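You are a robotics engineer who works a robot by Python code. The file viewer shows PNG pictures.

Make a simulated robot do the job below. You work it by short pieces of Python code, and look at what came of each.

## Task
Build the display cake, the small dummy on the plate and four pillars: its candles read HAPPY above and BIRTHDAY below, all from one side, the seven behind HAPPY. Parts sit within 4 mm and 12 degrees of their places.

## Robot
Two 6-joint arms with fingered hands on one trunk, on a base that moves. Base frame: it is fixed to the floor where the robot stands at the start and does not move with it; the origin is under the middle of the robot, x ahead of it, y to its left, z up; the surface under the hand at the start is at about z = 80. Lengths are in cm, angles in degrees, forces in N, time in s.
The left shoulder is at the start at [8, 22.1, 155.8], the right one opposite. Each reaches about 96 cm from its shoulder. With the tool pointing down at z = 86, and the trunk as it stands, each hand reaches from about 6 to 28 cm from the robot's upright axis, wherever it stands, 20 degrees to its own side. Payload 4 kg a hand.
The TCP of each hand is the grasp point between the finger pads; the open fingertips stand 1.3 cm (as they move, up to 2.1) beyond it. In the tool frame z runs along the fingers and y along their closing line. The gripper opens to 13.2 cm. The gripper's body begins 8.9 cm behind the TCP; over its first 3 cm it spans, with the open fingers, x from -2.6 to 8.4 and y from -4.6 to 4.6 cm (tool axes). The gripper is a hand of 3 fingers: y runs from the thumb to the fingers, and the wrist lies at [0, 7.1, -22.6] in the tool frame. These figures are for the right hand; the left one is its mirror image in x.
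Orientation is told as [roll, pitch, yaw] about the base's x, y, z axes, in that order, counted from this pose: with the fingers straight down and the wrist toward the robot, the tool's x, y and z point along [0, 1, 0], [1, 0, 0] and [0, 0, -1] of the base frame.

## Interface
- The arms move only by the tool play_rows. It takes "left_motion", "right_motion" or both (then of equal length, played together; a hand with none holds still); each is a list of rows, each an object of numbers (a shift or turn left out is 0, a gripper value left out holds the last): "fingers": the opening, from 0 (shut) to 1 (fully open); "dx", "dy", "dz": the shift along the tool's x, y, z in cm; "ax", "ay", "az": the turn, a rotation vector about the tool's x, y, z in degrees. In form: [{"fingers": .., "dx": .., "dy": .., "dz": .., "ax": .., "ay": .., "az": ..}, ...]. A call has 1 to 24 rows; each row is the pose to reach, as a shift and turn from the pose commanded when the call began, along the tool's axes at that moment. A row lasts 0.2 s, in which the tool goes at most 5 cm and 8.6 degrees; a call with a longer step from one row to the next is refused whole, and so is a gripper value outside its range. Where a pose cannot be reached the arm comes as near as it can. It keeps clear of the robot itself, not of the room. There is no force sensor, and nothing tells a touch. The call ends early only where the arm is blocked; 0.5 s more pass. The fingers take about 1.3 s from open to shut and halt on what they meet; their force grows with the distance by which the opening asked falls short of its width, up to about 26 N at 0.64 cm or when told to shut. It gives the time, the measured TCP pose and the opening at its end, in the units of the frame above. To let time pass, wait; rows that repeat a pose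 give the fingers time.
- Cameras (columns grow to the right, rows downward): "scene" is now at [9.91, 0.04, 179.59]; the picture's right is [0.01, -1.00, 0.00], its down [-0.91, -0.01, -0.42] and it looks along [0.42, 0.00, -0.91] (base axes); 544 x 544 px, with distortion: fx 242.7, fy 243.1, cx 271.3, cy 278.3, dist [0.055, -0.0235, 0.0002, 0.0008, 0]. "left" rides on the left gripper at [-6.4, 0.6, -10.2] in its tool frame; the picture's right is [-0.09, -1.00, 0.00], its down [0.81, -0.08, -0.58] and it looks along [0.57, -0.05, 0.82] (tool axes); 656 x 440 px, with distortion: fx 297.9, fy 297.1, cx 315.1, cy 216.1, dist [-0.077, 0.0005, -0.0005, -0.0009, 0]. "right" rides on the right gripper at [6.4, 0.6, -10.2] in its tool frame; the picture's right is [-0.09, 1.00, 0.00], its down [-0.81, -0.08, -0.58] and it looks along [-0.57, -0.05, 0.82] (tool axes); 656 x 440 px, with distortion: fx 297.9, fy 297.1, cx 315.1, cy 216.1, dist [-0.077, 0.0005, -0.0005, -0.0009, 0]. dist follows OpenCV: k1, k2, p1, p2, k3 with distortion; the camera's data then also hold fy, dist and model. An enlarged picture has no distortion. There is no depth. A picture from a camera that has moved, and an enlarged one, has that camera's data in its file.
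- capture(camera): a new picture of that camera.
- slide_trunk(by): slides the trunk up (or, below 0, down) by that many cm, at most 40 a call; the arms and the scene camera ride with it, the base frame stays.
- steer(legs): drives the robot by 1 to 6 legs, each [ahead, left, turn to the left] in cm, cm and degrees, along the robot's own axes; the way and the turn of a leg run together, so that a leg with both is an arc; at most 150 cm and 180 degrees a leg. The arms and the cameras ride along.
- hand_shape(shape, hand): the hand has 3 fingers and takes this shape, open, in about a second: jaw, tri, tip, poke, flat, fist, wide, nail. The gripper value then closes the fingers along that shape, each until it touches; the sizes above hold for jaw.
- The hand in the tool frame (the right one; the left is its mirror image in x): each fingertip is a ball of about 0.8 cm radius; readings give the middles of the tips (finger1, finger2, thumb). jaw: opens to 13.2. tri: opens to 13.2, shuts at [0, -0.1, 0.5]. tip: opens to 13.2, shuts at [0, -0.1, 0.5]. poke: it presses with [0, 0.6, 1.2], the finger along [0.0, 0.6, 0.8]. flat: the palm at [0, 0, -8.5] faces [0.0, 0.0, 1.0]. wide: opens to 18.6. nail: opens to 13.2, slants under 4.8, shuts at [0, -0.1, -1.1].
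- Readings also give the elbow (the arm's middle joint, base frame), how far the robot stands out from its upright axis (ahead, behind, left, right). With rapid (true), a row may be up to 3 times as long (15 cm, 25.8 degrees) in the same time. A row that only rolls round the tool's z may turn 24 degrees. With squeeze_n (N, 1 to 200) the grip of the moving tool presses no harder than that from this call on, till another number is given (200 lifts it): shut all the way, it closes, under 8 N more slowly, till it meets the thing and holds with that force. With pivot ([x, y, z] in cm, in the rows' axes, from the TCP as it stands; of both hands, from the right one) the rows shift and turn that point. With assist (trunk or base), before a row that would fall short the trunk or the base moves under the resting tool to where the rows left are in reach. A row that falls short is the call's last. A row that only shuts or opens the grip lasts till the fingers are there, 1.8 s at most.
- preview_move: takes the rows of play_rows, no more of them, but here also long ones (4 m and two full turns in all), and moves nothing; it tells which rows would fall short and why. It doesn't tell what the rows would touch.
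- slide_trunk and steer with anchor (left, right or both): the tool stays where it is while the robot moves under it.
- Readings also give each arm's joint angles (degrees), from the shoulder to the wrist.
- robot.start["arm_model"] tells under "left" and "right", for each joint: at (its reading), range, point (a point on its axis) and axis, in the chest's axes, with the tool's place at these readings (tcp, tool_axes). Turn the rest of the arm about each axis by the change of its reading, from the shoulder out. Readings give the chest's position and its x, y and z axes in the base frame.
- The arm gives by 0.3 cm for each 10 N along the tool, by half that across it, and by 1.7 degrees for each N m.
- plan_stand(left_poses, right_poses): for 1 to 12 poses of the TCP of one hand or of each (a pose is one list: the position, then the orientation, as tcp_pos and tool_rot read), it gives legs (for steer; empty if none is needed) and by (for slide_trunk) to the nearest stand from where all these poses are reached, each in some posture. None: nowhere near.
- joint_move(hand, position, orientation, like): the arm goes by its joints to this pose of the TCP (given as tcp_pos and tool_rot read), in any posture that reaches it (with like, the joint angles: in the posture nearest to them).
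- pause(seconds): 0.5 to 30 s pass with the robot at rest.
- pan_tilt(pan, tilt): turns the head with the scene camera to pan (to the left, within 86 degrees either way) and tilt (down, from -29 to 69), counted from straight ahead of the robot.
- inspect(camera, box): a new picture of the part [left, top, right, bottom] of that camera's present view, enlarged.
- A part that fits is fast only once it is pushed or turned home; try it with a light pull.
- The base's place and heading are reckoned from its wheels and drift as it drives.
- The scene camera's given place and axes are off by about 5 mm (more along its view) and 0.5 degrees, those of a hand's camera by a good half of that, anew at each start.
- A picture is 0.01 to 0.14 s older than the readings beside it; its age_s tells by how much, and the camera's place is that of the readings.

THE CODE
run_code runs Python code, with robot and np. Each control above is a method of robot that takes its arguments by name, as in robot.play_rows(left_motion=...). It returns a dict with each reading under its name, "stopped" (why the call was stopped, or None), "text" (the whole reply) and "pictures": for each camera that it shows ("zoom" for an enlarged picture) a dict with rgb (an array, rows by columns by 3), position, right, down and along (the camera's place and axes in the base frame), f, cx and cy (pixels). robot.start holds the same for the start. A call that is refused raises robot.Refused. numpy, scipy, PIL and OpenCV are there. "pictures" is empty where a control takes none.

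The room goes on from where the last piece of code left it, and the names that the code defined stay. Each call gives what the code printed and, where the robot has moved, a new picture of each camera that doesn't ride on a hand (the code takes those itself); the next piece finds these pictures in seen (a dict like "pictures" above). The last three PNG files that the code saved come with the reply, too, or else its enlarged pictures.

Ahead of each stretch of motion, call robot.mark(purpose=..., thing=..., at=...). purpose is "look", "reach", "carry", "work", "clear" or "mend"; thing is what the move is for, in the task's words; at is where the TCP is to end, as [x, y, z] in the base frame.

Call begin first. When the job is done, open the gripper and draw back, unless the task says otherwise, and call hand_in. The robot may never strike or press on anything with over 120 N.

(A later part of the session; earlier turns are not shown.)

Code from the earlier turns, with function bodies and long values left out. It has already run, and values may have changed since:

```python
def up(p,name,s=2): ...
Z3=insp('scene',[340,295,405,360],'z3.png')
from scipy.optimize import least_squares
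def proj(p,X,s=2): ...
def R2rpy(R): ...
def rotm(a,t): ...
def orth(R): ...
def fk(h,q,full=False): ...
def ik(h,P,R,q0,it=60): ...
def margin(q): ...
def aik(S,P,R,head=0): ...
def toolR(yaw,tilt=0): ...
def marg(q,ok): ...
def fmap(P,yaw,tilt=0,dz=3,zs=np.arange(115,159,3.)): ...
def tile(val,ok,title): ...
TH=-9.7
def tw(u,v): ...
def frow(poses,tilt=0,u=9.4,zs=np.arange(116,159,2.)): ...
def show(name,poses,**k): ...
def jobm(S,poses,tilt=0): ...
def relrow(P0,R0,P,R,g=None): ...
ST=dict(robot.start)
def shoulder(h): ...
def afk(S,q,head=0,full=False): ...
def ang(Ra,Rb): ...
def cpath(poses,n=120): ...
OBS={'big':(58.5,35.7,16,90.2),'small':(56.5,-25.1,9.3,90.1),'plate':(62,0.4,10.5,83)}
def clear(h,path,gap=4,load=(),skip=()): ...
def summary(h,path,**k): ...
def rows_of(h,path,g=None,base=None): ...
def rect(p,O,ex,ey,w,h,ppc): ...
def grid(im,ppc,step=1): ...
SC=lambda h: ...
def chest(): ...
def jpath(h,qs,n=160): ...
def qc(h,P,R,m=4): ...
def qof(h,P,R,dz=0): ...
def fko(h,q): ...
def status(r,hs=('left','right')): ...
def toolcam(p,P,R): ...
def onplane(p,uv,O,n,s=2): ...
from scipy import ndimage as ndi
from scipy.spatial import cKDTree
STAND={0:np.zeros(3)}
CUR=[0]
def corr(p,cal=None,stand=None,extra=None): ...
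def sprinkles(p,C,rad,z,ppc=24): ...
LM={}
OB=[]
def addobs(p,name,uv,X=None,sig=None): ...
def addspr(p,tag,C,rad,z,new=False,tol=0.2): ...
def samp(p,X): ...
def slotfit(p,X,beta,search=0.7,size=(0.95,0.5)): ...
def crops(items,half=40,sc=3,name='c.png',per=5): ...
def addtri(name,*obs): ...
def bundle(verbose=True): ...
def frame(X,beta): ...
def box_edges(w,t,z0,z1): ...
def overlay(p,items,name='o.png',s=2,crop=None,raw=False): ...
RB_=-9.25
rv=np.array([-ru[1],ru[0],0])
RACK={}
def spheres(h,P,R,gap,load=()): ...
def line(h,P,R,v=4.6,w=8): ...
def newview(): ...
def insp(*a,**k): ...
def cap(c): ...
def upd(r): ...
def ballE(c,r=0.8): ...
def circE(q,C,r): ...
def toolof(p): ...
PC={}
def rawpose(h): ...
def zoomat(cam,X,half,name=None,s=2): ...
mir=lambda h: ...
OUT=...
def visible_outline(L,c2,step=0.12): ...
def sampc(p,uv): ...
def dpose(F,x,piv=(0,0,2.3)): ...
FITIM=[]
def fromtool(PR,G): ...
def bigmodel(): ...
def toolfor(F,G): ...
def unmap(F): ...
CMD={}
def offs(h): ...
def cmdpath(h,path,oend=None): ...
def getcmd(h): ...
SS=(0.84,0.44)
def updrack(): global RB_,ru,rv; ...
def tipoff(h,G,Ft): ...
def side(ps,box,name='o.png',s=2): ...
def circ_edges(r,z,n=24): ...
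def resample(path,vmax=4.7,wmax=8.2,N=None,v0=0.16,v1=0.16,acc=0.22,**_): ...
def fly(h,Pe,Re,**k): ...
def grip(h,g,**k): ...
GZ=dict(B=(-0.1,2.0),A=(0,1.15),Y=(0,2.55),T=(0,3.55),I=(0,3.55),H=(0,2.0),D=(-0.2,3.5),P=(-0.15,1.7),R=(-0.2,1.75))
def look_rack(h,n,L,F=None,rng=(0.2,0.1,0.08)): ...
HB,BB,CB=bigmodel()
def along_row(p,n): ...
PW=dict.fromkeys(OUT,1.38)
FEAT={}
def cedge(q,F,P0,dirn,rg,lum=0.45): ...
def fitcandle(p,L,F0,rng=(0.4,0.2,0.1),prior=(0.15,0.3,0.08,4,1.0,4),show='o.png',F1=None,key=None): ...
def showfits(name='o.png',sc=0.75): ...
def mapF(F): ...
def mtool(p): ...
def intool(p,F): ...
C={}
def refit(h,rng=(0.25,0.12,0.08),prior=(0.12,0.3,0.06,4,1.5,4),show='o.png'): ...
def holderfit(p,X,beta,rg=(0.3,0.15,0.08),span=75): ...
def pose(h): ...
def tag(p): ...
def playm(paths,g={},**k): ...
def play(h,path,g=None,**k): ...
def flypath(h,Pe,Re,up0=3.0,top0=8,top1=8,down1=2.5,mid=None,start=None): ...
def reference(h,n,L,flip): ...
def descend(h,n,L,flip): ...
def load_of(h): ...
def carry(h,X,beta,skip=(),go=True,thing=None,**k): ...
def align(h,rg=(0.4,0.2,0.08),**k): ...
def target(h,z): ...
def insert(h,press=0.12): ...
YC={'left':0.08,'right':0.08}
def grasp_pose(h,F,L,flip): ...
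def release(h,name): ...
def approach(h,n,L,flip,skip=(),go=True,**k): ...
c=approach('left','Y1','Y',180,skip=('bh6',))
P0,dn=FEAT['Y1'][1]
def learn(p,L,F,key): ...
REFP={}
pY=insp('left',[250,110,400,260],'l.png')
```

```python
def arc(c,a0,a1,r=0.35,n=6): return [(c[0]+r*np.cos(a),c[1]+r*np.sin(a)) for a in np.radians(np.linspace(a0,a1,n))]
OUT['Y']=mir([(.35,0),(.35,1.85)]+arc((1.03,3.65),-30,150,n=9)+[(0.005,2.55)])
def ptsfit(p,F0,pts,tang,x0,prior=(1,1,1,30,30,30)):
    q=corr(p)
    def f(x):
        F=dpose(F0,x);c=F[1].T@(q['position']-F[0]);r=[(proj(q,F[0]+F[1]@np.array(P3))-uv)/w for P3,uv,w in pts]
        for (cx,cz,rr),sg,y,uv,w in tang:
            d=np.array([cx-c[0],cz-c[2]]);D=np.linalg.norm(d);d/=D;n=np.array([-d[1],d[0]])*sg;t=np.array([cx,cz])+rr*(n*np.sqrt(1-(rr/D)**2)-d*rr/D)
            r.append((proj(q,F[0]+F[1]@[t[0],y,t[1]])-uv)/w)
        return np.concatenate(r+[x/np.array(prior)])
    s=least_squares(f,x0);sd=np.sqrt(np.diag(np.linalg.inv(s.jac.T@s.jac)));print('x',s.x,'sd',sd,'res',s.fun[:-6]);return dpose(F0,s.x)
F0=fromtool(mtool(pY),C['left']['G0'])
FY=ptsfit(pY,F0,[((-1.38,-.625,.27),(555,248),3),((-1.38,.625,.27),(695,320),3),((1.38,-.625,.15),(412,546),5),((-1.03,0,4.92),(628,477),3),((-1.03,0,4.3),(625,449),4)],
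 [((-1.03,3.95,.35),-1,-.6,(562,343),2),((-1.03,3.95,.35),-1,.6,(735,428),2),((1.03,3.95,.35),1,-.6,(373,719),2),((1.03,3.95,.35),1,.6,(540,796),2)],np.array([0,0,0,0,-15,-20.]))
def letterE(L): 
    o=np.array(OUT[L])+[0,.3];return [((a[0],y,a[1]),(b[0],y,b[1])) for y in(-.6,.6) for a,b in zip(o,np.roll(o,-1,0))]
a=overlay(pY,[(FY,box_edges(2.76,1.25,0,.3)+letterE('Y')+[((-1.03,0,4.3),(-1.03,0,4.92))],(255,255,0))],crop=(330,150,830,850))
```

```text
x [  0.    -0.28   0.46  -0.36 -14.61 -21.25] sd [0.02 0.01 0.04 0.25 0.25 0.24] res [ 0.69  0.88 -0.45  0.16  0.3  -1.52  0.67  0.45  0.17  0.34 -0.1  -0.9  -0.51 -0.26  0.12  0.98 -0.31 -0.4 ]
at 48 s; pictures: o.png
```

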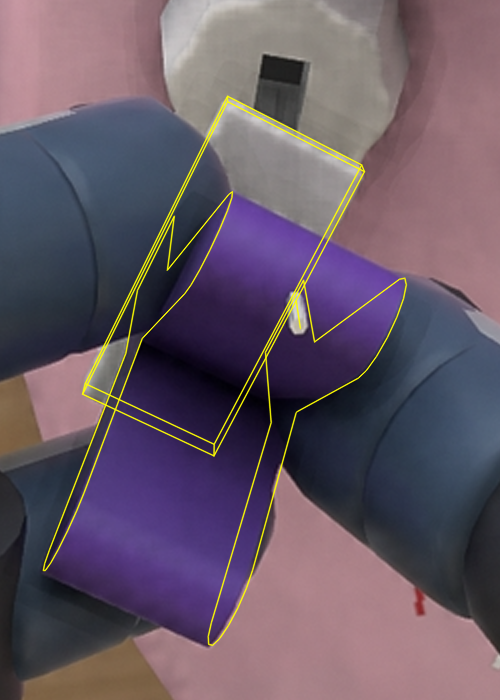

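```python
c=C['left'];c['G']=c['G0']=intool(pY,FY);FEAT['Y1']=[];learn(pY,'Y',FY,'Y1')
d,k,m=holderfit(pY,HB[7],BB[7]);print(d,k,m);c['Ft']=frame(HB[7]+d,BB[7])
Pe,Re=target('left',2.1);print(Pe,R2rpy(Re),qof('left',Pe,Re))
F=fromtool(CMD['left'],c['G']);pa=resample([toolfor(f,c['G']) for f in cpath([F,fromtool((Pe,Re),c['G'])])],acc=0.3);summary('left',pa,gap=1,load=load_of('left'),skip=('bh7',))
robot.mark(purpose='mend',thing='candle Y',at=Pe.round(1).tolist())
play('left',pa);align('left',rng=(0.2,0.1,0.08),prior=(0.15,0.3,0.1,4,2,4));showfits(sc=1)
```

```text
end [-1.38  3.9 ] outward -0.0  end [1.37 4.04] outward 0.02
[-0.09  0.    0.  ] 35 35
[51.81 25.13 96.37] [-14.24   0.03 -99.36] [  -5.6    16.41   83.38  -42.06 -105.97 -108.71]
left 6 rows; clearance [1.6, 1.6, 1.7, 1.5, 1.4, 1.4] min (1.4, 'bh6', 13) joint margin 10.0
left at [51.82 25.04 96.33] [-14.3   0.1 -99.4] gap 0.54 read-cmd [ 0.02 -0.15 -0.08  0.14 -0.01 -0.03] t 49.4 chest z 151.38
fit Y: delta [-0.02 -0.01  0.02  0.29  0.19 -0.52] inliers 88 / 98 tang shift [-0.03  0.01  0.02]
holder [-0.01 -0.06  0.  ] 24 34 | tang off [-0.1  -0.04] plate over holder 2.08 turn [ 0.43  0.25 -0.55]
at 49 s; pictures: scene, o.png
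```

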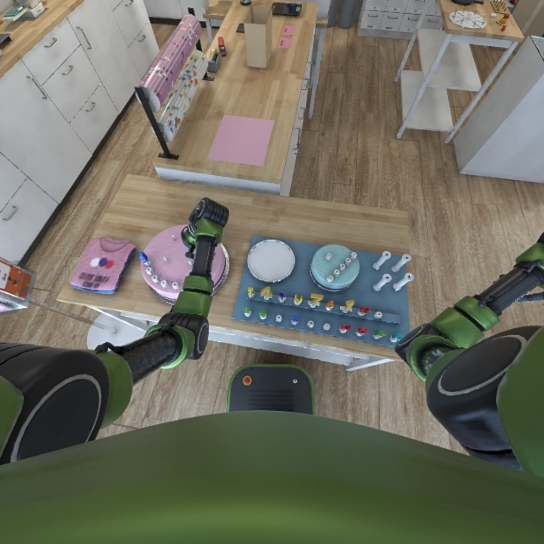

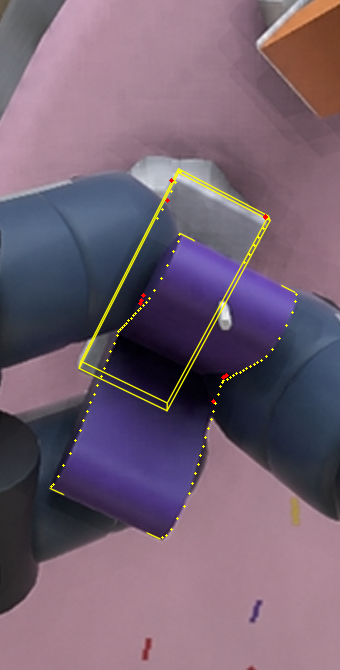

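```python
def sprloc(h,tg,X,z=None,rad=6,box=(130,0,530,270)):
    p=insp(h,list(box));names=[n for n in LM if n.startswith(tg+'#') and len({o[0]['view'][0] for o in OB if o[1]==n})>1];A=np.array([LM[n] for n in names]);z=z or np.median(A[:,2])
    sp=sprinkles(p,X,rad,z);T=cKDTree(A[:,:2]);D=np.array([s[0][:2]-A[T.query(s[0][:2])[1],:2] for s in sp]);D=D[np.linalg.norm(D,axis=1)<0.35];m=np.median(D,0);D=D[np.linalg.norm(D-m,axis=1)<0.08]
    print('sprinkles',len(D),'/',len(sp),D.mean(0),D.std(0));return np.r_[D.mean(0),0]
d=sprloc('left','big',HB[7],rad=8)
c['Ft']=frame(HB[7]+d,BB[7]);F=fromtool(pose('left'),c['G']);print(c['Ft'][1].T@(F[0]+F[1]@[0,0,-1.3]-c['Ft'][0]))
```

```text
sprinkles 5 / 17 [-0.07 -0.02] [0.03 0.01]
[-0.03 -0.04  0.78]
at 49 s; pictures: 160_zoom.png
```

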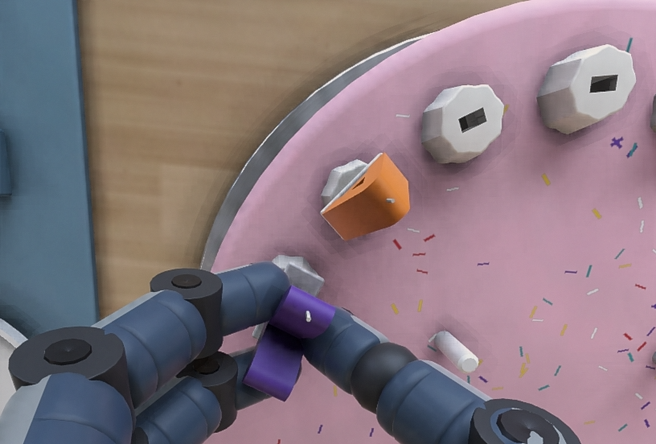

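```python
c['Ft']=frame(HB[7]+[-0.05,-0.03,0],BB[7])
robot.mark(purpose='carry',thing='candle Y',at=target('left',0)[0].round(1).tolist())
ok=insert('left');showfits()
```

```text
left at [51.92 25.15 95.06] [-14.2  -0.3 -98.8] gap 0.41 read-cmd [ 0.08 -0.05  0.02  0.35  0.05 -0.02] t 50.7 chest z 151.38
fit Y: delta [-0.03  0.01 -0.   -0.77 -0.14 -0.79] inliers 94 / 99 tang shift [-0.02 -0.03 -0.  ]
holder [ 0.32 -0.11  0.  ] 7 34 | tang off [-0.36 -0.1 ] plate over holder 0.78 turn [-0.97 -0.25 -0.26]
shift in hand [ 0.01 -0.02 -0.03] 1.1
left at [51.95 25.08 94.34] [-14.1  -0.2 -98.8] gap 0.45 read-cmd [ 0.09 -0.1   0.24  0.31 -0.08 -0.04] t 51.6 chest z 151.39
fit Y: delta [-0.06  0.01  0.1  -0.11  0.91 -0.79] inliers 91 / 97 tang shift [-0.12  0.    0.1 ]
holder [ 0.05 -0.04  0.  ] 17 35 | tang off [-0.12 -0.01] plate over holder 0.16 turn [-0.19  0.75 -0.29]
at 52 s; pictures: scene, o.png
```

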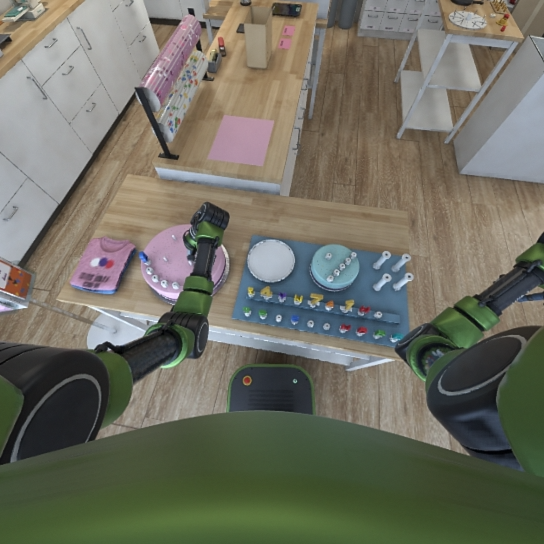

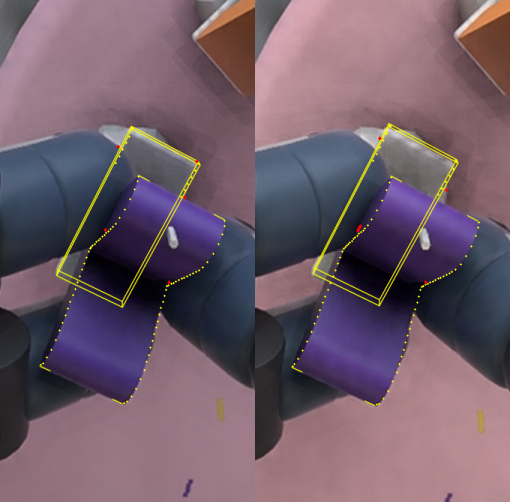

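```python
GZ=dict(B=(-0.1,2.0,0),A=(0,1.15,0),Y=(0,3.45,0),T=(0,3.62,0),I=(0,3.65,0),H=(0,2.0,0),D=(-0.08,3.47,15),P=(-0.1,3.48,10),R=(-0.12,3.5,8))
def grasp_pose(h,F,L,flip,g=None):
    gx,gz,tl=g or GZ[L];R=F[1]@rotm([0,1,0],np.radians(tl))@toolR(90+flip)@rotm([1,0,0],np.radians(-3.3));return F[0]+F[1]@[gx,0,0.3+gz]-R@[0,YC[h],0.45],R
for g in((-0.08,3.47,15),(0,2.0,0),(0,2.0,-10)):
    for dz in(0,-3):
        print(g,dz,qof('left',*grasp_pose('left',frame(RACK['D'],RB_),'D',180,g),dz=dz),qof('left',*grasp_pose('left',frame(HB[5],BB[5]),'D',180,g),dz=dz))
```

```text
OUT OF REACH [ 30.83 -33.58  86.8 ]
(-0.08, 3.47, 15) 0 [ -74.56   50.3    12.12  -43.01  -65.79 -100.19] [   2.87   -3.72  107.47  -22.85  -72.61 -167.17]
OUT OF REACH [ 30.83 -33.58  86.8 ]
(-0.08, 3.47, 15) -3 [ -74.56   52.23   12.12  -42.44  -67.21 -101.62] [   2.87   -2.92  111.7   -22.33  -77.26 -169.18]
(0, 2.0, 0) 0 [-72.07  41.    25.67 -39.39 -55.5  -97.6 ] [  12.43   -5.77  108.41   -4.62  -67.1  -172.15]
(0, 2.0, 0) -3 [ -72.07   35.74   40.86  -35.81  -63.38 -104.62] [  12.44   -5.05  112.74   -4.47  -72.13 -172.58]
(0, 2.0, -10) 0 [ -70.09   29.32   45.98  -33.67  -53.33 -100.83] [  19.22   -6.26  108.3     8.55  -65.95 -177.03]
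(0, 2.0, -10) -3 [ -70.09   27.1    54.88  -31.26  -58.96 -105.14] [  19.23   -5.59  112.67    8.26  -70.95 -176.25]
at 52 s; pictures: none, as the robot has not moved
```

```python
FITIM.clear()
robot.mark(purpose='clear',thing='candle Y',at=(CMD['left'][0]+[0,0,5]).round(1).tolist());grip('left',0.27);OBS['bh7']=(*HB[7][:2],1.4,96.4)
B1=np.r_[tw(-0.5,-9.2),TH-20];b0=np.array(ST['robot x, y, heading'])
def basemove(F,b_from,b_to):
    Rz=rotm([0,0,1],np.radians(b_to[2]-b_from[2]));return Rz@(F[0]-np.r_[b_from[:2],0])+np.r_[b_to[:2],0],Rz@F[1]
def leg(b0,b1):
    th=np.radians(b1[2]-b0[2]);d=rotm([0,0,1],-np.radians(b0[2])-th/2)@np.r_[b1[:2]-b0[:2],0]/np.sinc(th/2/np.pi);return [float(d[0]),float(d[1]),float(np.degrees(th))]
Pg,Rg=grasp_pose('left',frame(RACK['H2'],RB_),'H',180);Pe,Re=basemove((Pg+[0,0,11],Rg),B1,b0);print(Pe,R2rpy(Re),leg(b0,B1))
pa=resample(flypath('left',Pe,Re,up0=3.5,top0=4,top1=3,down1=0));summary('left',pa,gap=3.5,skip=('bh7',))
robot.mark(purpose='reach',thing='candle H',at=Pg.round(1).tolist())
play('left',pa,0.2)
def moved():
    for h in('left','right'): getcmd(h)
    PC.clear()
r=upd(robot.steer(legs=[leg(b0,B1)]));print(r['stopped'],ST['robot x, y, heading'],B1,ST['chest position']);moved()
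CUR[0]=1;STAND[1]=np.zeros(3)
print(pose('left')[0],Pg+[0,0,11],PC['left'][2])
```

```text
left gap 3.59 [[-1.29, 2.63, 0.62], [1.27, 2.58, 0.47], [0.02, -2.67, 0.44]]
[47.71 -2.39 97.96] [   0.     -3.3  -159.45] [0.3554783097005475, -9.188006472004448, -29.9]
left 12 rows; clearance [1.5, 1.6, 3.3, 5.6, 8.5, 9.7, 9.1, 7.6, 6.8, 6.4, 6.0, 5.4] min (1.5, 'bh6', 2) joint margin 8.0
left at [47.78 -2.45 97.98] [  -0.1   -3.2 -159.4] gap 2.53 read-cmd [ 0.13 -0.11  0.03  0.3  -0.05  0.05] t 55.9 chest z 151.34
None [-1.77, -8.78, -30.5] [ -2.04  -8.98 -29.7 ] [-1.94, -9.16, 151.44]
[ 37.84 -35.03  98.06] [ 38.24 -34.78  97.96] [-0.11 -0.09 -0.04  0.07  0.11 -0.01]
at 58 s; pictures: scene
```

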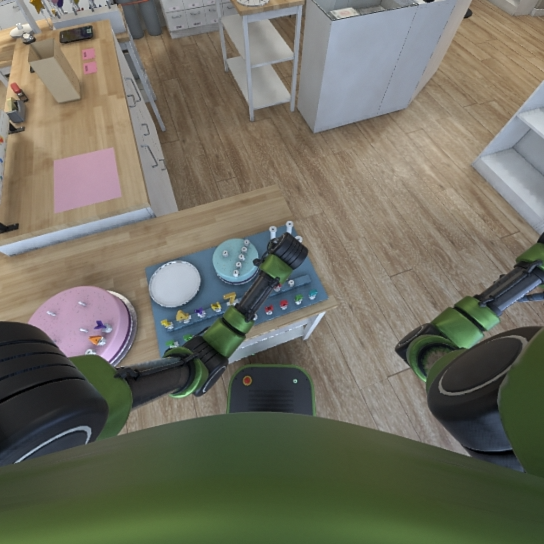

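```python
ZS1=zoomat('scene',np.array([56.7,-25.3,88]),32);ZB1=zoomat('scene',np.array([56,32,90]),50,'s.png',1.5)
addspr(ZS1,'small',(56.7,-25.3),8,87.87,tol=0.15);addspr(ZB1,'big',CB,14.5,89.84,tol=0.25)
LS=insp('left',[130,0,530,270]);up(cap('left'),'l.png',1)
for p in(ZS1,):
    for i in range(6):
        X,uv,sz=slotfit(p,LM[f'sh{i}'],45.5,0.9,SS);print(i,X-LM[f'sh{i}'],sz);addobs(p,f'sh{i}',uv,X)
X,uv,sz=slotfit(LS,RACK['H2']-6.2*rv,RB_,0.9,SS);print(X-(RACK['H2']-6.2*rv),sz);addobs(LS,'rE',uv,X);addobs(Z3,'rE',slotfit(Z3,RACK['H2']-6.2*rv,RB_,0.5,SS)[1])
import re
bundle()
```

```text
small 39 found 15 matched, shift [-0.1  -0.13]
big 113 found 84 matched, shift [-0.02 -0.19]
0 [-0.1 -0.1  0. ] (np.float64(0.85), np.float64(0.45))
1 [-0.11 -0.11  0.  ] (np.float64(0.85), np.float64(0.45))
2 [-0.11 -0.11  0.  ] (np.float64(0.84), np.float64(0.45))
3 [-0.12 -0.11  0.  ] (np.float64(0.85), np.float64(0.45))
4 [-0.12 -0.12  0.  ] (np.float64(0.85), np.float64(0.45))
5 [-0.11 -0.12  0.  ] (np.float64(0.85), np.float64(0.45))
[-0.21 -0.07  0.  ] (np.float64(0.85), np.float64(0.43))
scene [ 0.26 -0.7   0.97 -0.57 -0.12 -0.21] +- [0.13 0.16 0.24 0.07 0.07 0.05]
left [ 0.03  0.06 -0.22  0.2   0.08  0.05] +- [0.03 0.14 0.2  0.07 0.06 0.05]
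right [0.25 0.18 0.43 0.16 0.01 0.11] +- [0.08 0.15 0.2  0.19 0.2  0.12]
tops [89.85 87.89] stands {1: array([0.03, 0.08, 0.11])}
('scene', 1):130/0.1/1.0 ('scene', 0):64/0.2/0.8 ('left', 0):33/0.5/7.9 ('left', 0):66/0.2/15.8 ('right', 0):15/0.7/1.3 ('scene', 0):18/0.1/0.2 ('right', 0):16/0.6/1.0 ('left', 1):5/0.2/0.4 ('left', 1):6/0.4/0.5 ('scene', 0):10/0.3/0.8 ('right', 0):5/0.1/0.5 ('right', 0):4/0.4/0.5 ('scene', 0):1/1.2/1.2 ('scene', 1):4/0.5/1.2 ('left', 2):1/0.2/0.2 ('left', 4):1/0.3/0.3 ('scene', 4):1/0.0/0.0 ('left', 5):80/0.1/0.4 ('scene', 5):21/0.1/0.3 ('left', 6):50/0.1/0.4 ('left', 6):1/0.2/0.2 ('left', 12):4/0.3/0.4 ('left', 12):1/0.1/0.1 ('scene', 29):21/0.1/0.4 ('scene', 29):84/0.1/0.6 ('left', 29):1/0.0/0.0 ('scene', 0):1/0.0/0.0
at 58 s; pictures: s.png, l.png
```

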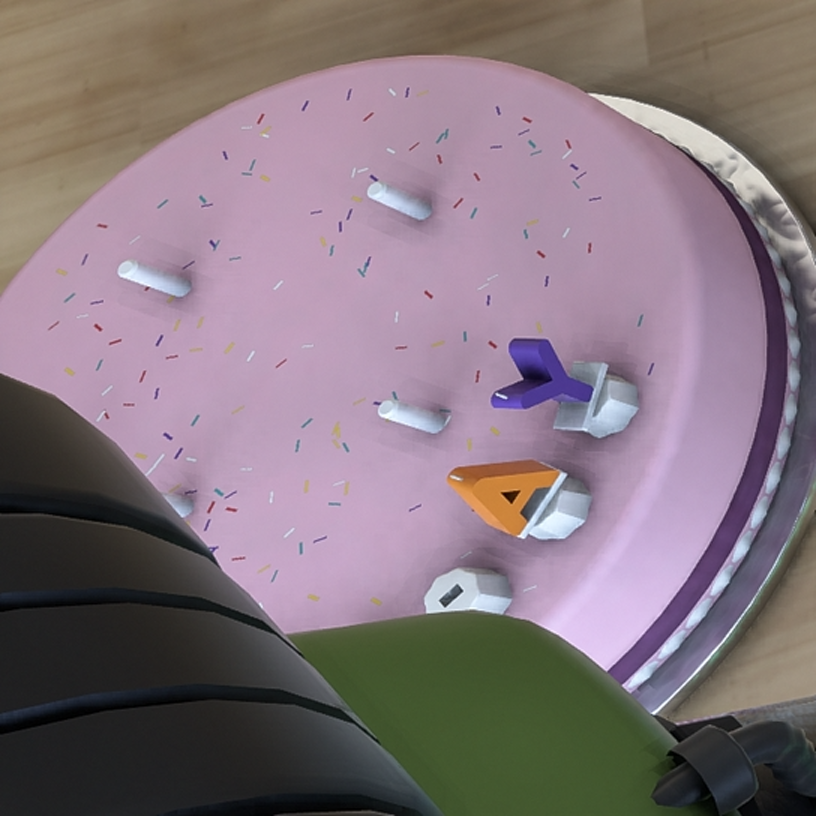

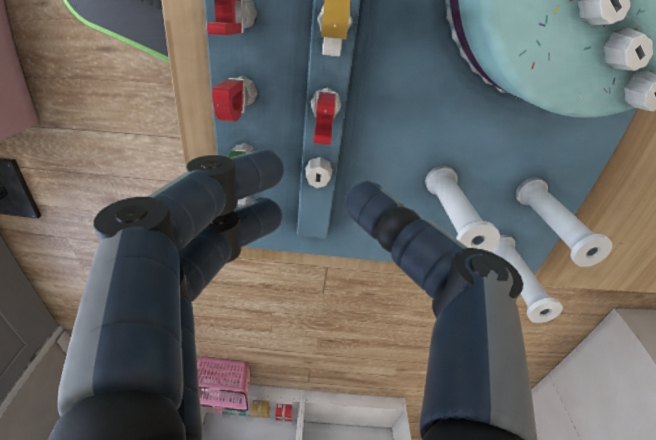

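```python
updrack();HB,BB,CB=bigmodel()
def smallmodel():
    S=np.array([LM[f'sh{i}'] for i in range(6)]);k=np.polyfit(range(5),S[:5,:2],1);b=np.degrees(np.arctan2(k[0][1],k[0][0]))+90
    print('small row step',np.linalg.norm(k[0]).round(3),'beta',round(b,2),'z',S[:,2],'seven rel',frame(S[2],b)[1].T@(S[5]-S[2]));S[:,2]=S[:,2].mean();return S,b
HS,BS=smallmodel()
robot.mark(purpose='reach',thing='candle H',at=Pg.round(1).tolist())
c=descend('left','H2','H',180)
def close(h,c,g=0.05,f=14):
    if abs(c[0])<0.16 and abs(c[1]-YC[h])<0.16 and abs(c[2]-.45)<0.2: grip(h,g,squeeze_n=f);refit(h);return True
    print('OFF - not closed');return False
close('left',c);showfits()
```

```text
rack -9.35 6.198 zf 82.62 zb 84.24 rB [ 32.74 -21.3   82.6 ] A2 [-0.01  0.03 -4.92] A1 [-0.01  0.03 -4.93]
centre [58.32 35.75] r 12.77 z 91.52 angles [102.63 122.04 141.47 160.86 180.33 199.78 219.28 238.73] step 19.44415629856967
small row step 3.595 beta 45.62 z [89.55 89.56 89.57 89.58 89.59 89.57] seven rel [ 0.   6.8 -0. ]
holder from above [-0.09 -0.03  0.  ] 34 34
left at [ 38.13 -34.69  86.99] [ -0.1  -3.4 170.5] gap 2.53 read-cmd [ 0.04  0.17  0.01  0.15  0.08 -0.08] t 60.2 chest z 151.38
holder [-0.04  0.01  0.  ] 34 34
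fit H: delta [ 0.01  0.   -0.01 -0.12 -0.    0.17] inliers 113 / 116 tang shift [ 0.01 -0.   -0.01]
  end [-1.4  0.3] outward -0.16  end [1.4  4.15] outward 0.05
fit H: delta [ 0.   -0.   -0.01  0.    0.   -0.  ] inliers 125 / 128 tang shift [ 0.    0.   -0.01]
grip point in tool [0.12 0.09 0.46] (aim [0, 0.08, 0.45] )
left gap 1.02 [[-1.19, 1.3, 0.41], [1.23, 1.24, 0.46], [-0.04, -1.13, 0.25]]
fit H: delta [ 0.07 -0.03  0.06  0.56  1.2  -0.1 ] inliers 119 / 128 tang shift [-0.    0.    0.06]
at 62 s; pictures: scene, o.png
```

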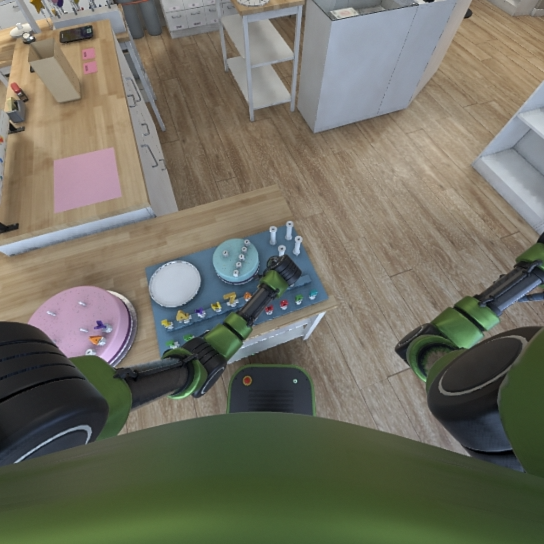

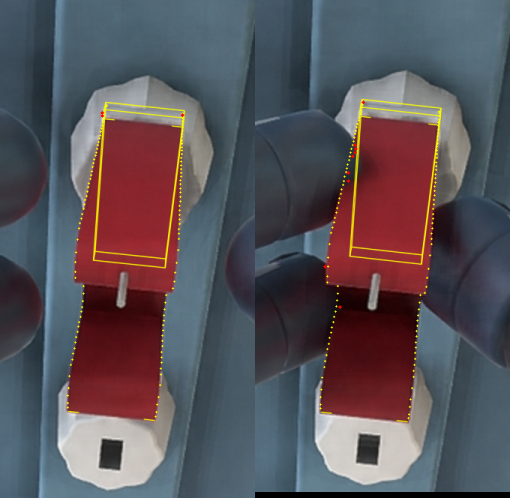

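```python
def slab(X,beta,w,top): return (X[0],X[1],('slab',w,0.65,beta),X[2]+top)
for n,X in RACK.items():
    if n in OBS: OBS[n]=slab(X,RB_,*((2.25,7.4) if n in('N4','S7','N1') else (1.4,4.9)))
for i in(0,6,7): OBS[f'bh{i}']=slab(HB[i],BB[i],1.4,4.9)
OBS['small']=(56.7,-25.4,9.2,87.95)
for i in range(6): OBS[f'sh{i}']=(*HS[i][:2],1.3,HS[i][2])
for i in range(4): OBS[f'peg{i}']=(*LM[f'peg{i}'][:2],0.4,92.9);OBS[f'pil{i}']=(*LM[f'pil{i}'][:2],1.5,91.0)
OBS['big']=(*CB,16,89.9)
def hdist(c,o):
    x,y,rr,z=o
    if isinstance(rr,tuple):
        d=np.abs(frame((0,0,0),rr[3])[1].T@np.array([c[0]-x,c[1]-y,0]));hh=np.hypot(max(0,d[0]-rr[1]),max(0,d[1]-rr[2]))
    else: hh=max(0,np.hypot(c[0]-x,c[1]-y)-rr)
    return np.hypot(hh,max(0,c[2]-z))
def clear(h,path,gap=4,load=(),skip=()):
    res=[]
    for i,(P,R) in enumerate(path):
        q=qof(h,P,R);_,_,E,W=fko(h,q);sp=spheres(h,P,R,gap,load)+[(E+(W-E)*t,7-2*min(t*2,1)) for t in(0,.25,.5,.75)];best=(99,'',0)
        for j,(c,r) in enumerate(sp):
            c=mapF((c,np.eye(3)))[0]
            for n,o in list(OBS.items())+[('table',(400,-60,372,81))]:
                if n in skip: continue
                dd=hdist(c,o)-r
                if dd<best[0]: best=(round(float(dd),1),n,j)
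        res.append((i,best,round(float(min(115+q[4],172-abs(q[5]),q[2]-13)),0)))
    return res
def summary(h,path,need=0.5,**k):
    c=clear(h,path,**k);cl=[b[0] for i,b,m in c];print(h,len(path),'rows; clearance',cl,'min',min(b for i,b,m in c),'joint margin',min(m for i,b,m in c))
    assert min(cl)>=need and min(m for i,b,m in c)>=1,'too tight'
    assert len(cl)<9 or min(cl[4:-4])>=1.5,'too tight in flight'
def release(h,name,g=0.2):
    c=C[h];X,b=c['T'];robot.mark(purpose='clear',thing='candle '+c['L'],at=(CMD[h][0]+[0,0,4]).round(1).tolist());grip(h,g);OBS[name]=slab(X,b,PW[c['L']],4.9 if c['L']!='7' else 7.4)
carry('left',HS[0],BS,skip=('sh0',),up0=4,top0=10,top1=3,down1=3);showfits()
```

```text
left 13 rows; clearance [1.9, 1.9, 2.0, 2.2, 2.9, 4.3, 5.7, 6.8, 6.2, 5.3, 4.0, 2.6, 2.1] min (1.9, 'N1', 1) joint margin 11.0
left at [ 49.59 -22.59  94.33] [   1.1   -3.8 -134.8] gap 1.01 read-cmd [-0.12  0.02 -0.05 -0.06  0.08 -0.21] t 64.8 chest z 151.38
fit H: delta [ 0.05  0.03  0.09 -0.25  0.72 -0.09] inliers 116 / 124 tang shift [0.01 0.01 0.09]
holder [-0.04 -0.    0.  ] 34 34 | tang off [-0.01 -0.  ] plate over holder 2.1 turn [-0.87 -0.46 -0.11]
at 65 s; pictures: scene, o.png
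```

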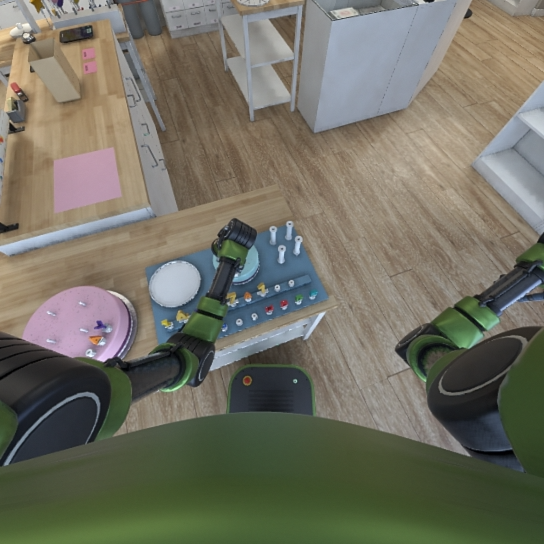

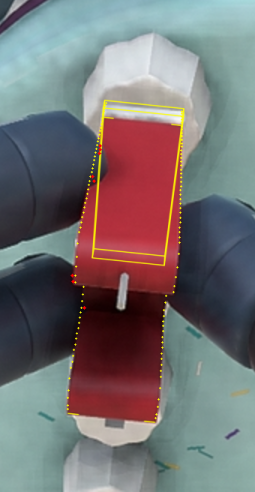

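```python
ok=insert('left',press=0.08)
print(qof('left',*grasp_pose('left',frame(RACK['Y2'],RB_),'Y',180)),qof('left',*grasp_pose('left',frame(HS[4],BS),'Y',180)))
if ok:
    release('left','sh0');c=approach('left','Y2','Y',180,skip=('sh0',),top0=4,top1=8)
showfits()
```

```text
left at [ 49.64 -22.66  93.11] [   0.7   -2.9 -134.4] gap 1.01 read-cmd [-0.01  0.03  0.13 -0.06 -0.12  0.16] t 66.3 chest z 151.38
fit H: delta [ 0.02  0.03  0.13 -1.01  1.6  -0.19] inliers 114 / 123 tang shift [-0.08 -0.03  0.13]
holder [-0.07  0.03  0.  ] 35 35 | tang off [-0.    0.01] plate over holder 0.91 turn [-0.68  0.79  0.09]
shift in hand [-0.07 -0.03  0.04] 1.2
left at [ 49.67 -22.7   92.2 ] [   0.7   -2.9 -134.5] gap 1.02 read-cmd [ 0.05 -0.05  0.07 -0.1  -0.11  0.14] t 67.2 chest z 151.38
fit H: delta [ 0.01  0.03  0.15 -0.89  1.05 -0.21] inliers 114 / 123 tang shift [-0.05 -0.03  0.15]
holder [-0.03 -0.01  0.  ] 35 35 | tang off [ 0.03 -0.  ] plate over holder 0.02 turn [-0.59  0.24  0.07]
[   6.96  -21.68  112.31   -9.79  -55.97 -163.03] [-16.46  36.39  49.13 -35.94 -87.85 -85.49]
left gap 2.73 [[-1.25, 2.13, 0.56], [1.2, 2.11, 0.46], [0.02, -2.15, 0.42]]
left 12 rows; clearance [3.1, 5.1, 6.7, 6.0, 5.6, 5.8, 6.0, 7.3, 6.5, 4.2, 2.8, 2.3] min (2.3, 'N4', 1) joint margin 7.0
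left at [43.3  -4.23 92.65] [ -0.   -3.2 170.5] gap 2.79 read-cmd [ 0.12  0.01  0.03 -0.02 -0.14 -0.02] t 71.9 chest z 151.39
holder from above [-0.04 -0.07  0.  ] 34 34
left at [43.19 -4.28 88.41] [ -0.   -3.2 170.5] gap 2.79 read-cmd [ 0.1   0.06 -0.05  0.04 -0.12 -0.04] t 73.3 chest z 151.39
holder [-0.07 -0.05  0.  ] 35 35
fit Y: delta [-0.    0.01  0.    0.1   0.    0.22] inliers 85 / 119 tang shift [-0.    0.01  0.  ]
  end [-0.35  0.3 ] outward -0.16  end [1.31 4.16] outward 0.09
fit Y: delta [-0.    0.   -0.    0.02  0.   -0.  ] inliers 99 / 131 tang shift [-0.  0. -0.]
grip point in tool [0.01 0.09 0.42] (aim [0, 0.08, 0.45] )
at 73 s; pictures: scene, o.png
```

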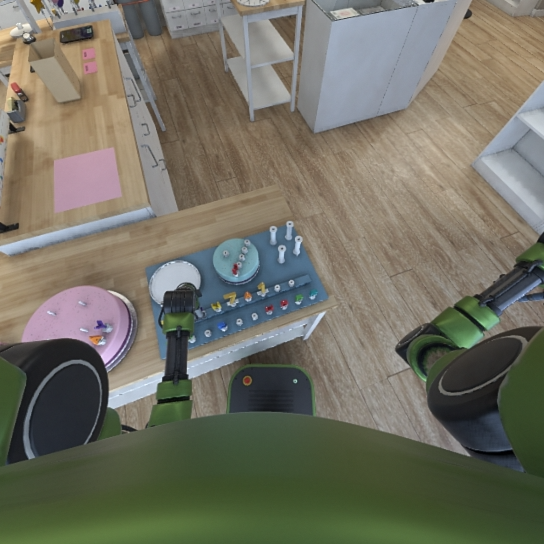

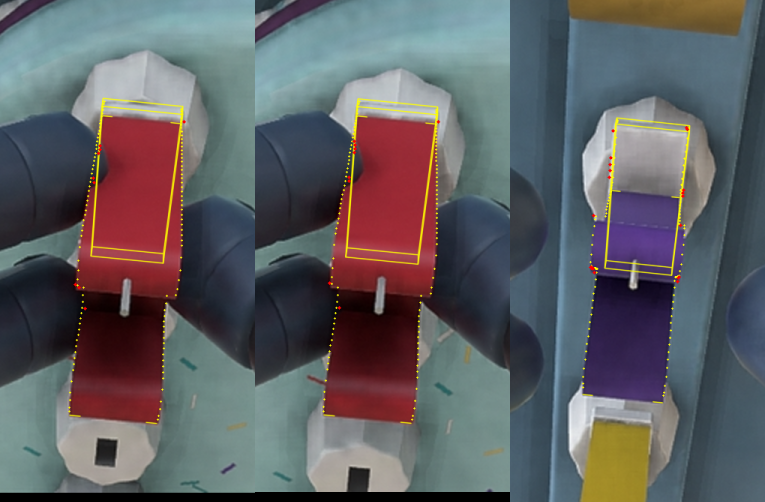

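```python
GZ['Y']=(0,2.95,0)
P,R=CMD['left'];play('left',[(P-[0,0,.3],R),(P-[0,0,.5],R)])
c=reference('left','Y2','Y',180);FITIM.clear();close('left',c,g=0.055,f=10);showfits()
```

```text
left at [43.15 -4.3  87.92] [ -0.   -3.2 170.5] gap 2.79 read-cmd [ 0.02  0.02 -0.02  0.02 -0.13 -0.09] t 74.0 chest z 151.39
holder [-0.06 -0.    0.  ] 35 35
fit Y: delta [ 0.    0.01 -0.   -0.04  0.    0.07] inliers 74 / 92 tang shift [ 0.    0.01 -0.  ]
  end [-0.35  0.3 ] outward -0.16  end [1.31 4.16] outward 0.08
fit Y: delta [ 0.  0. -0.  0.  0. -0.] inliers 87 / 104 tang shift [ 0.  0. -0.]
grip point in tool [-0.06  0.04  0.44] (aim [0, 0.08, 0.45] )
left gap 1.1 [[-1.21, 1.06, 0.44], [1.21, 1.04, 0.49], [-0.04, -1.29, 0.27]]
fit Y: delta [ 0.03  0.07  0.08 -1.33  0.4   0.04] inliers 76 / 96 tang shift [ 0.   -0.01  0.09]
at 76 s; pictures: scene, o.png
```

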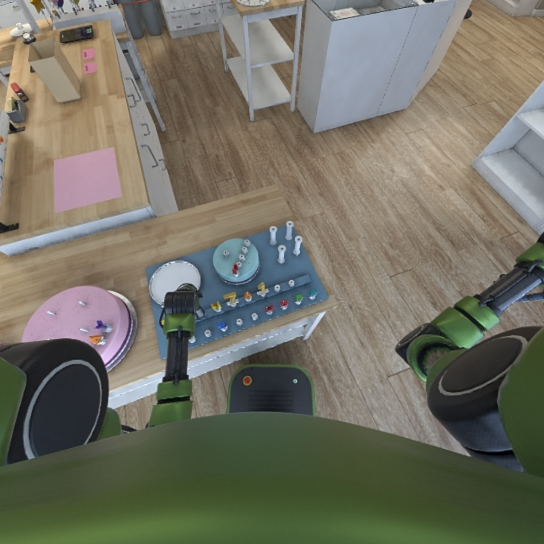

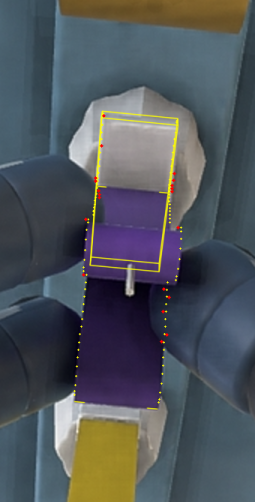

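```python
LP=insp('left',[456,0,656,260],'l.png',1.5)
carry('left',HS[4],BS,skip=('sh4',),up0=4,top0=10,top1=8,down1=3);showfits()
```

```text
left 14 rows; clearance [2.1, 2.1, 2.4, 3.3, 4.8, 5.5, 3.8, 3.6, 4.6, 5.0, 5.4, 3.9, 2.6, 2.1] min (2.1, 'N4', 1) joint margin 8.0
left at [ 59.99 -33.16  95.14] [   0.4   -2.  -134.6] gap 1.09 read-cmd [ 0.06 -0.23 -0.14 -0.13  0.09  0.04] t 79.4 chest z 151.38
fit Y: delta [ 0.01  0.05  0.07 -3.62  0.43 -0.29] inliers 79 / 91 tang shift [-0.01 -0.17  0.08]
holder [-0.02 -0.06  0.  ] 34 34 | tang off [ 0.14 -0.22] plate over holder 1.96 turn [-2.43  0.01 -0.3 ]
at 79 s; pictures: scene, l.png, o.png
```

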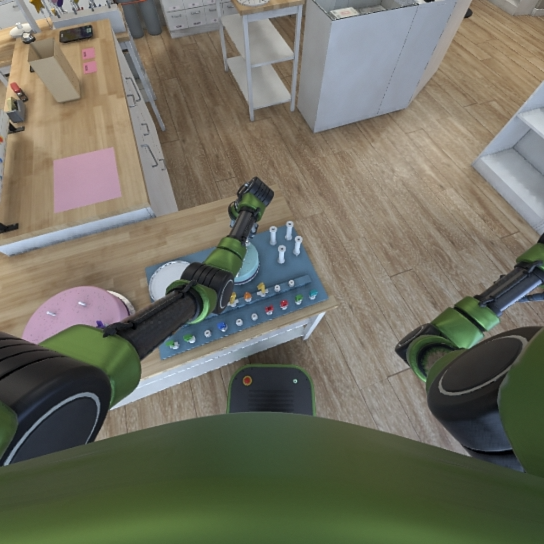

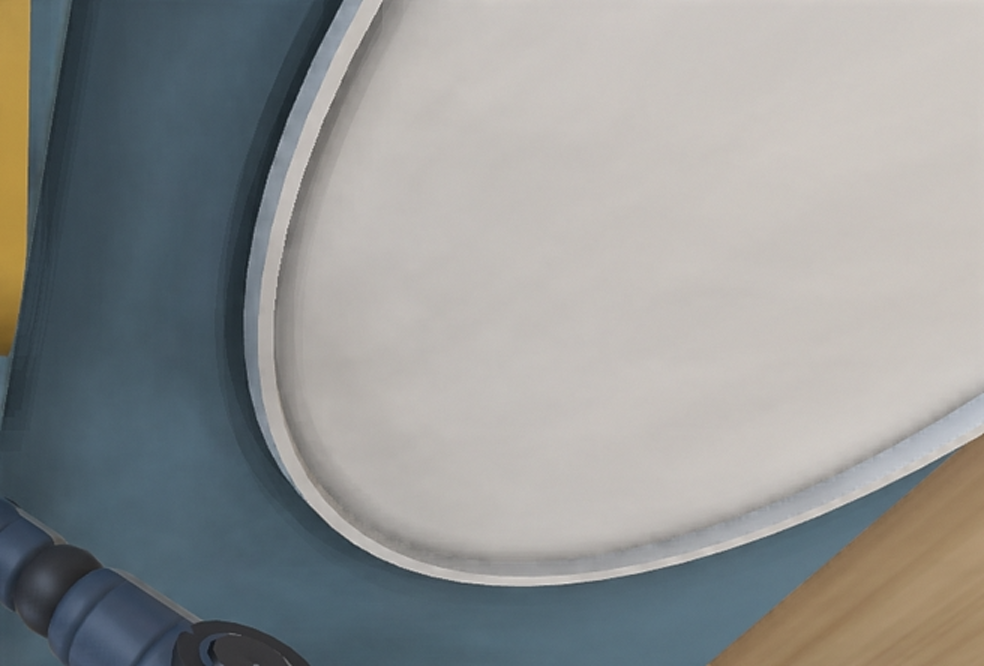

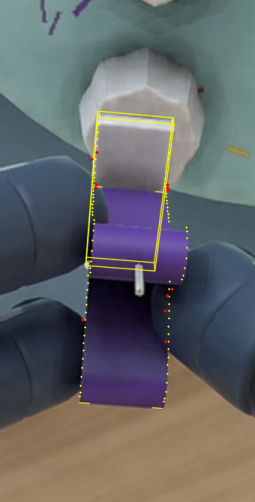

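```python
def place(h,e,press=0.08,**k):
    for i in range(2):
        if np.hypot(e[0],e[1])<0.13: break
        play(h,[target(h,1.9)]);e=align(h,rng=(0.15,0.08))
    if np.hypot(e[0],e[1])>0.16: print('not aligned');return False
    return insert(h,press)
ok=place('left',np.array([0.14,-0.22]));showfits()
```

```text
left at [ 59.88 -32.91  95.03] [   0.3    0.5 -134.2] gap 1.09 read-cmd [ 0.05 -0.12 -0.1  -0.07  0.18  0.24] t 80.1 chest z 151.38
fit Y: delta [-0.    0.05  0.09 -3.73  0.29 -0.23] inliers 76 / 88 tang shift [-0.02 -0.18  0.1 ]
holder [-0.06  0.03  0.  ] 34 34 | tang off [-0.04  0.03] plate over holder 1.87 turn [-0.06 -0.08  0.16]
left at [ 59.85 -32.96  93.91] [   0.3    0.6 -134.6] gap 1.1 read-cmd [ 0.   -0.09 -0.11 -0.08  0.11 -0.18] t 81.3 chest z 151.38
fit Y: delta [-0.02  0.05  0.14 -4.68 -0.19  0.17] inliers 76 / 87 tang shift [-0.01 -0.24  0.15]
holder [-0.03 -0.03  0.  ] 34 34 | tang off [-0.07 -0.04] plate over holder 0.79 turn [-0.93 -0.53  0.15]
shift in hand [ 0.   -0.04  0.05] 1.1
left at [ 59.92 -32.93  93.19] [   0.3    0.6 -134.6] gap 1.11 read-cmd [ 0.13 -0.04  0.2  -0.09  0.03 -0.19] t 82.2 chest z 151.39
fit Y: delta [-0.02  0.04  0.17 -4.78  0.3   0.43] inliers 74 / 86 tang shift [-0.04 -0.25  0.18]
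holder [-0.05  0.02  0.  ] 33 34 | tang off [-0.03 -0.01] plate over holder 0.11 turn [-1.   -0.08  0.42]
at 82 s; pictures: scene, o.png
```

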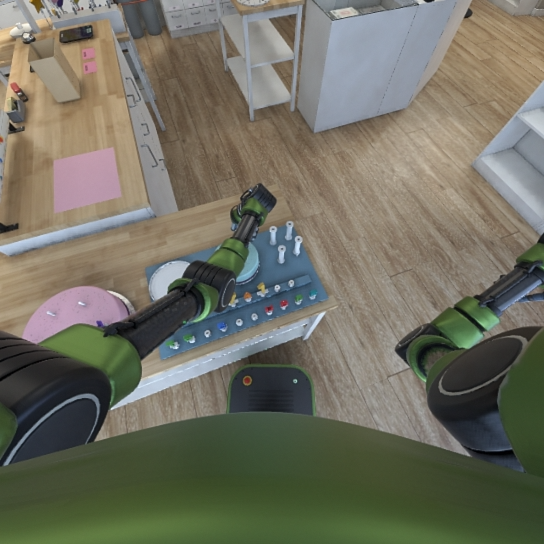

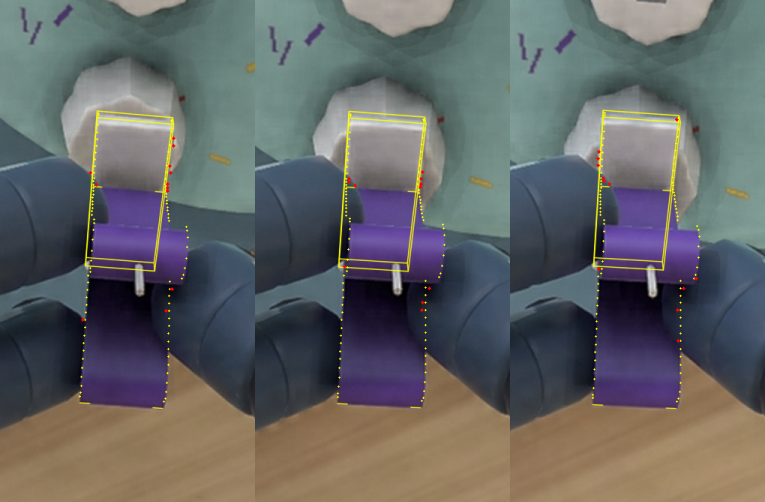

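```python
print(qof('left',*grasp_pose('left',frame(RACK['P2'],RB_),'P',180)),qof('left',*grasp_pose('left',frame(HS[3],BS),'P',180)))
release('left','sh4');c=approach('left','P2','P',180,skip=('sh4',),top0=4,top1=9)
close('left',c,g=0.05,f=12);showfits()
```

```text
[ -50.47   18.77   65.23  -37.45  -82.17 -107.18] [-16.4   37.06  47.46 -35.66 -95.05 -90.8 ]
left gap 2.47 [[-1.24, 2.06, 0.51], [1.18, 2.09, 0.53], [0.03, -2.15, 0.4]]
left 12 rows; clearance [3.8, 5.9, 7.4, 7.5, 7.1, 8.0, 9.2, 10.2, 8.1, 5.7, 3.6, 2.4] min (2.4, 'P2', 0) joint margin 17.0
left at [ 29.74 -39.71  90.99] [-10.1  -3.2 171. ] gap 2.59 read-cmd [ 0.03 -0.05 -0.07  0.16 -0.17 -0.18] t 86.3 chest z 151.43
holder from above [-0.11 -0.07  0.  ] 30 34
left at [ 29.67 -39.7   86.82] [-10.1  -3.2 171. ] gap 2.59 read-cmd [ 0.14  0.04 -0.02  0.19 -0.09 -0.18] t 87.6 chest z 151.43
holder [-0.04 -0.05  0.  ] 34 34
fit P: delta [ 0.    0.   -0.   -0.17 -0.   -0.05] inliers 107 / 110 tang shift [ 0.   -0.01 -0.  ]
  end [-1.4  0.3] outward -0.1  end [1.1  3.85] outward 0.07
fit P: delta [ 0.   -0.   -0.   -0.   -0.01 -0.  ] inliers 120 / 122 tang shift [ 0. -0. -0.]
grip point in tool [0.03 0.05 0.43] (aim [0, 0.08, 0.45] )
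left gap 1.0 [[-1.17, 1.3, 0.47], [1.17, 1.21, 0.48], [0.03, -1.09, 0.31]]
fit P: delta [ 0.05 -0.04  0.06  0.89  0.25  0.68] inliers 112 / 119 tang shift [0.03 0.01 0.06]
at 89 s; pictures: scene, o.png
```

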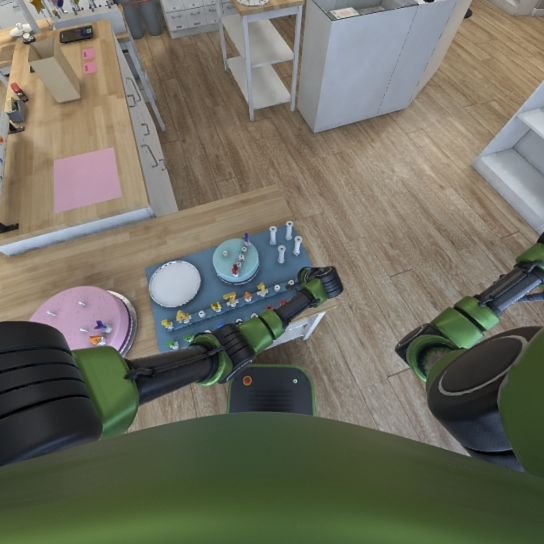

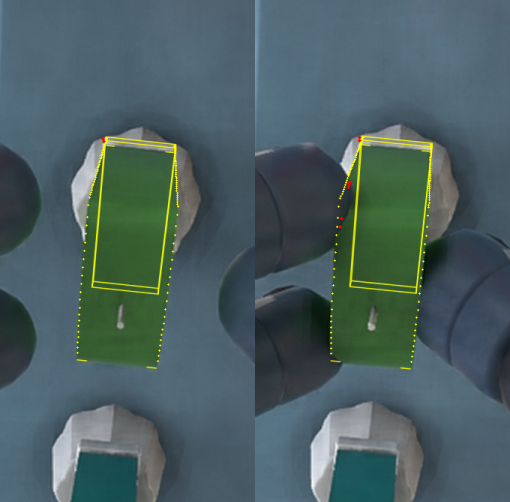

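```python
e=carry('left',HS[3],BS,skip=('sh3',),up0=4,top0=11,top1=5,down1=4);ok=place('left',e);showfits()
```

```text
left 13 rows; clearance [1.1, 3.1, 3.3, 5.7, 8.2, 7.8, 7.4, 7.9, 5.6, 2.5, 0.8, 0.7, 0.7] min (0.7, 'sh4', 0) joint margin 9.0
left at [ 57.35 -30.16  95.75] [  -9.9   -3.8 -134.7] gap 1.0 read-cmd [-0.1   0.12 -0.12  0.17 -0.19 -0.03] t 91.9 chest z 151.37
fit P: delta [ 0.07 -0.03  0.08  1.32  0.24  0.66] inliers 106 / 114 tang shift [0.05 0.05 0.08]
holder [-0.09 -0.16  0.  ] 33 35 | tang off [-0.12  0.25] plate over holder 2.05 turn [ 0.57 -0.02 -0.04]
left at [ 57.35 -30.42  95.5 ] [  -9.9   -4.5 -134.7] gap 1.0 read-cmd [-0.    0.03 -0.17  0.07 -0.06 -0.08] t 92.7 chest z 151.37
fit P: delta [ 0.07 -0.03  0.07  1.21  0.18  0.49] inliers 111 / 117 tang shift [0.06 0.04 0.07]
holder [ 0.01 -0.15  0.  ] 30 34 | tang off [ 0.02 -0.1 ] plate over holder 1.8 turn [-0.19 -0.05 -0.2 ]
left at [ 57.47 -30.4   94.5 ] [ -10.    -4.4 -134.3] gap 1.0 read-cmd [ 0.13 -0.04 -0.   -0.03  0.08  0.15] t 94.0 chest z 151.37
fit P: delta [-0.01 -0.03  0.14  1.33  1.4   0.34] inliers 111 / 117 tang shift [-0.1   0.05  0.14]
holder [-0.01 -0.03  0.  ] 34 35 | tang off [ 0.01 -0.05] plate over holder 0.87 turn [ 0.02  1.23 -0.03]
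shift in hand [-0.13  0.01  0.07] 1.2
left at [ 57.45 -30.38  93.66] [  -9.9   -4.3 -134.3] gap 1.0 read-cmd [ 0.09 -0.01  0.06 -0.06 -0.    0.16] t 95.0 chest z 151.37
fit P: delta [-0.02 -0.01  0.17  1.47  0.89  0.  ] inliers 109 / 116 tang shift [-0.08  0.08  0.17]
holder [ 0.29 -0.11  0.  ] 18 35 | tang off [-0.26 -0.16] plate over holder 0.05 turn [ 0.19  0.67 -0.36]
at 95 s; pictures: scene, o.png
```

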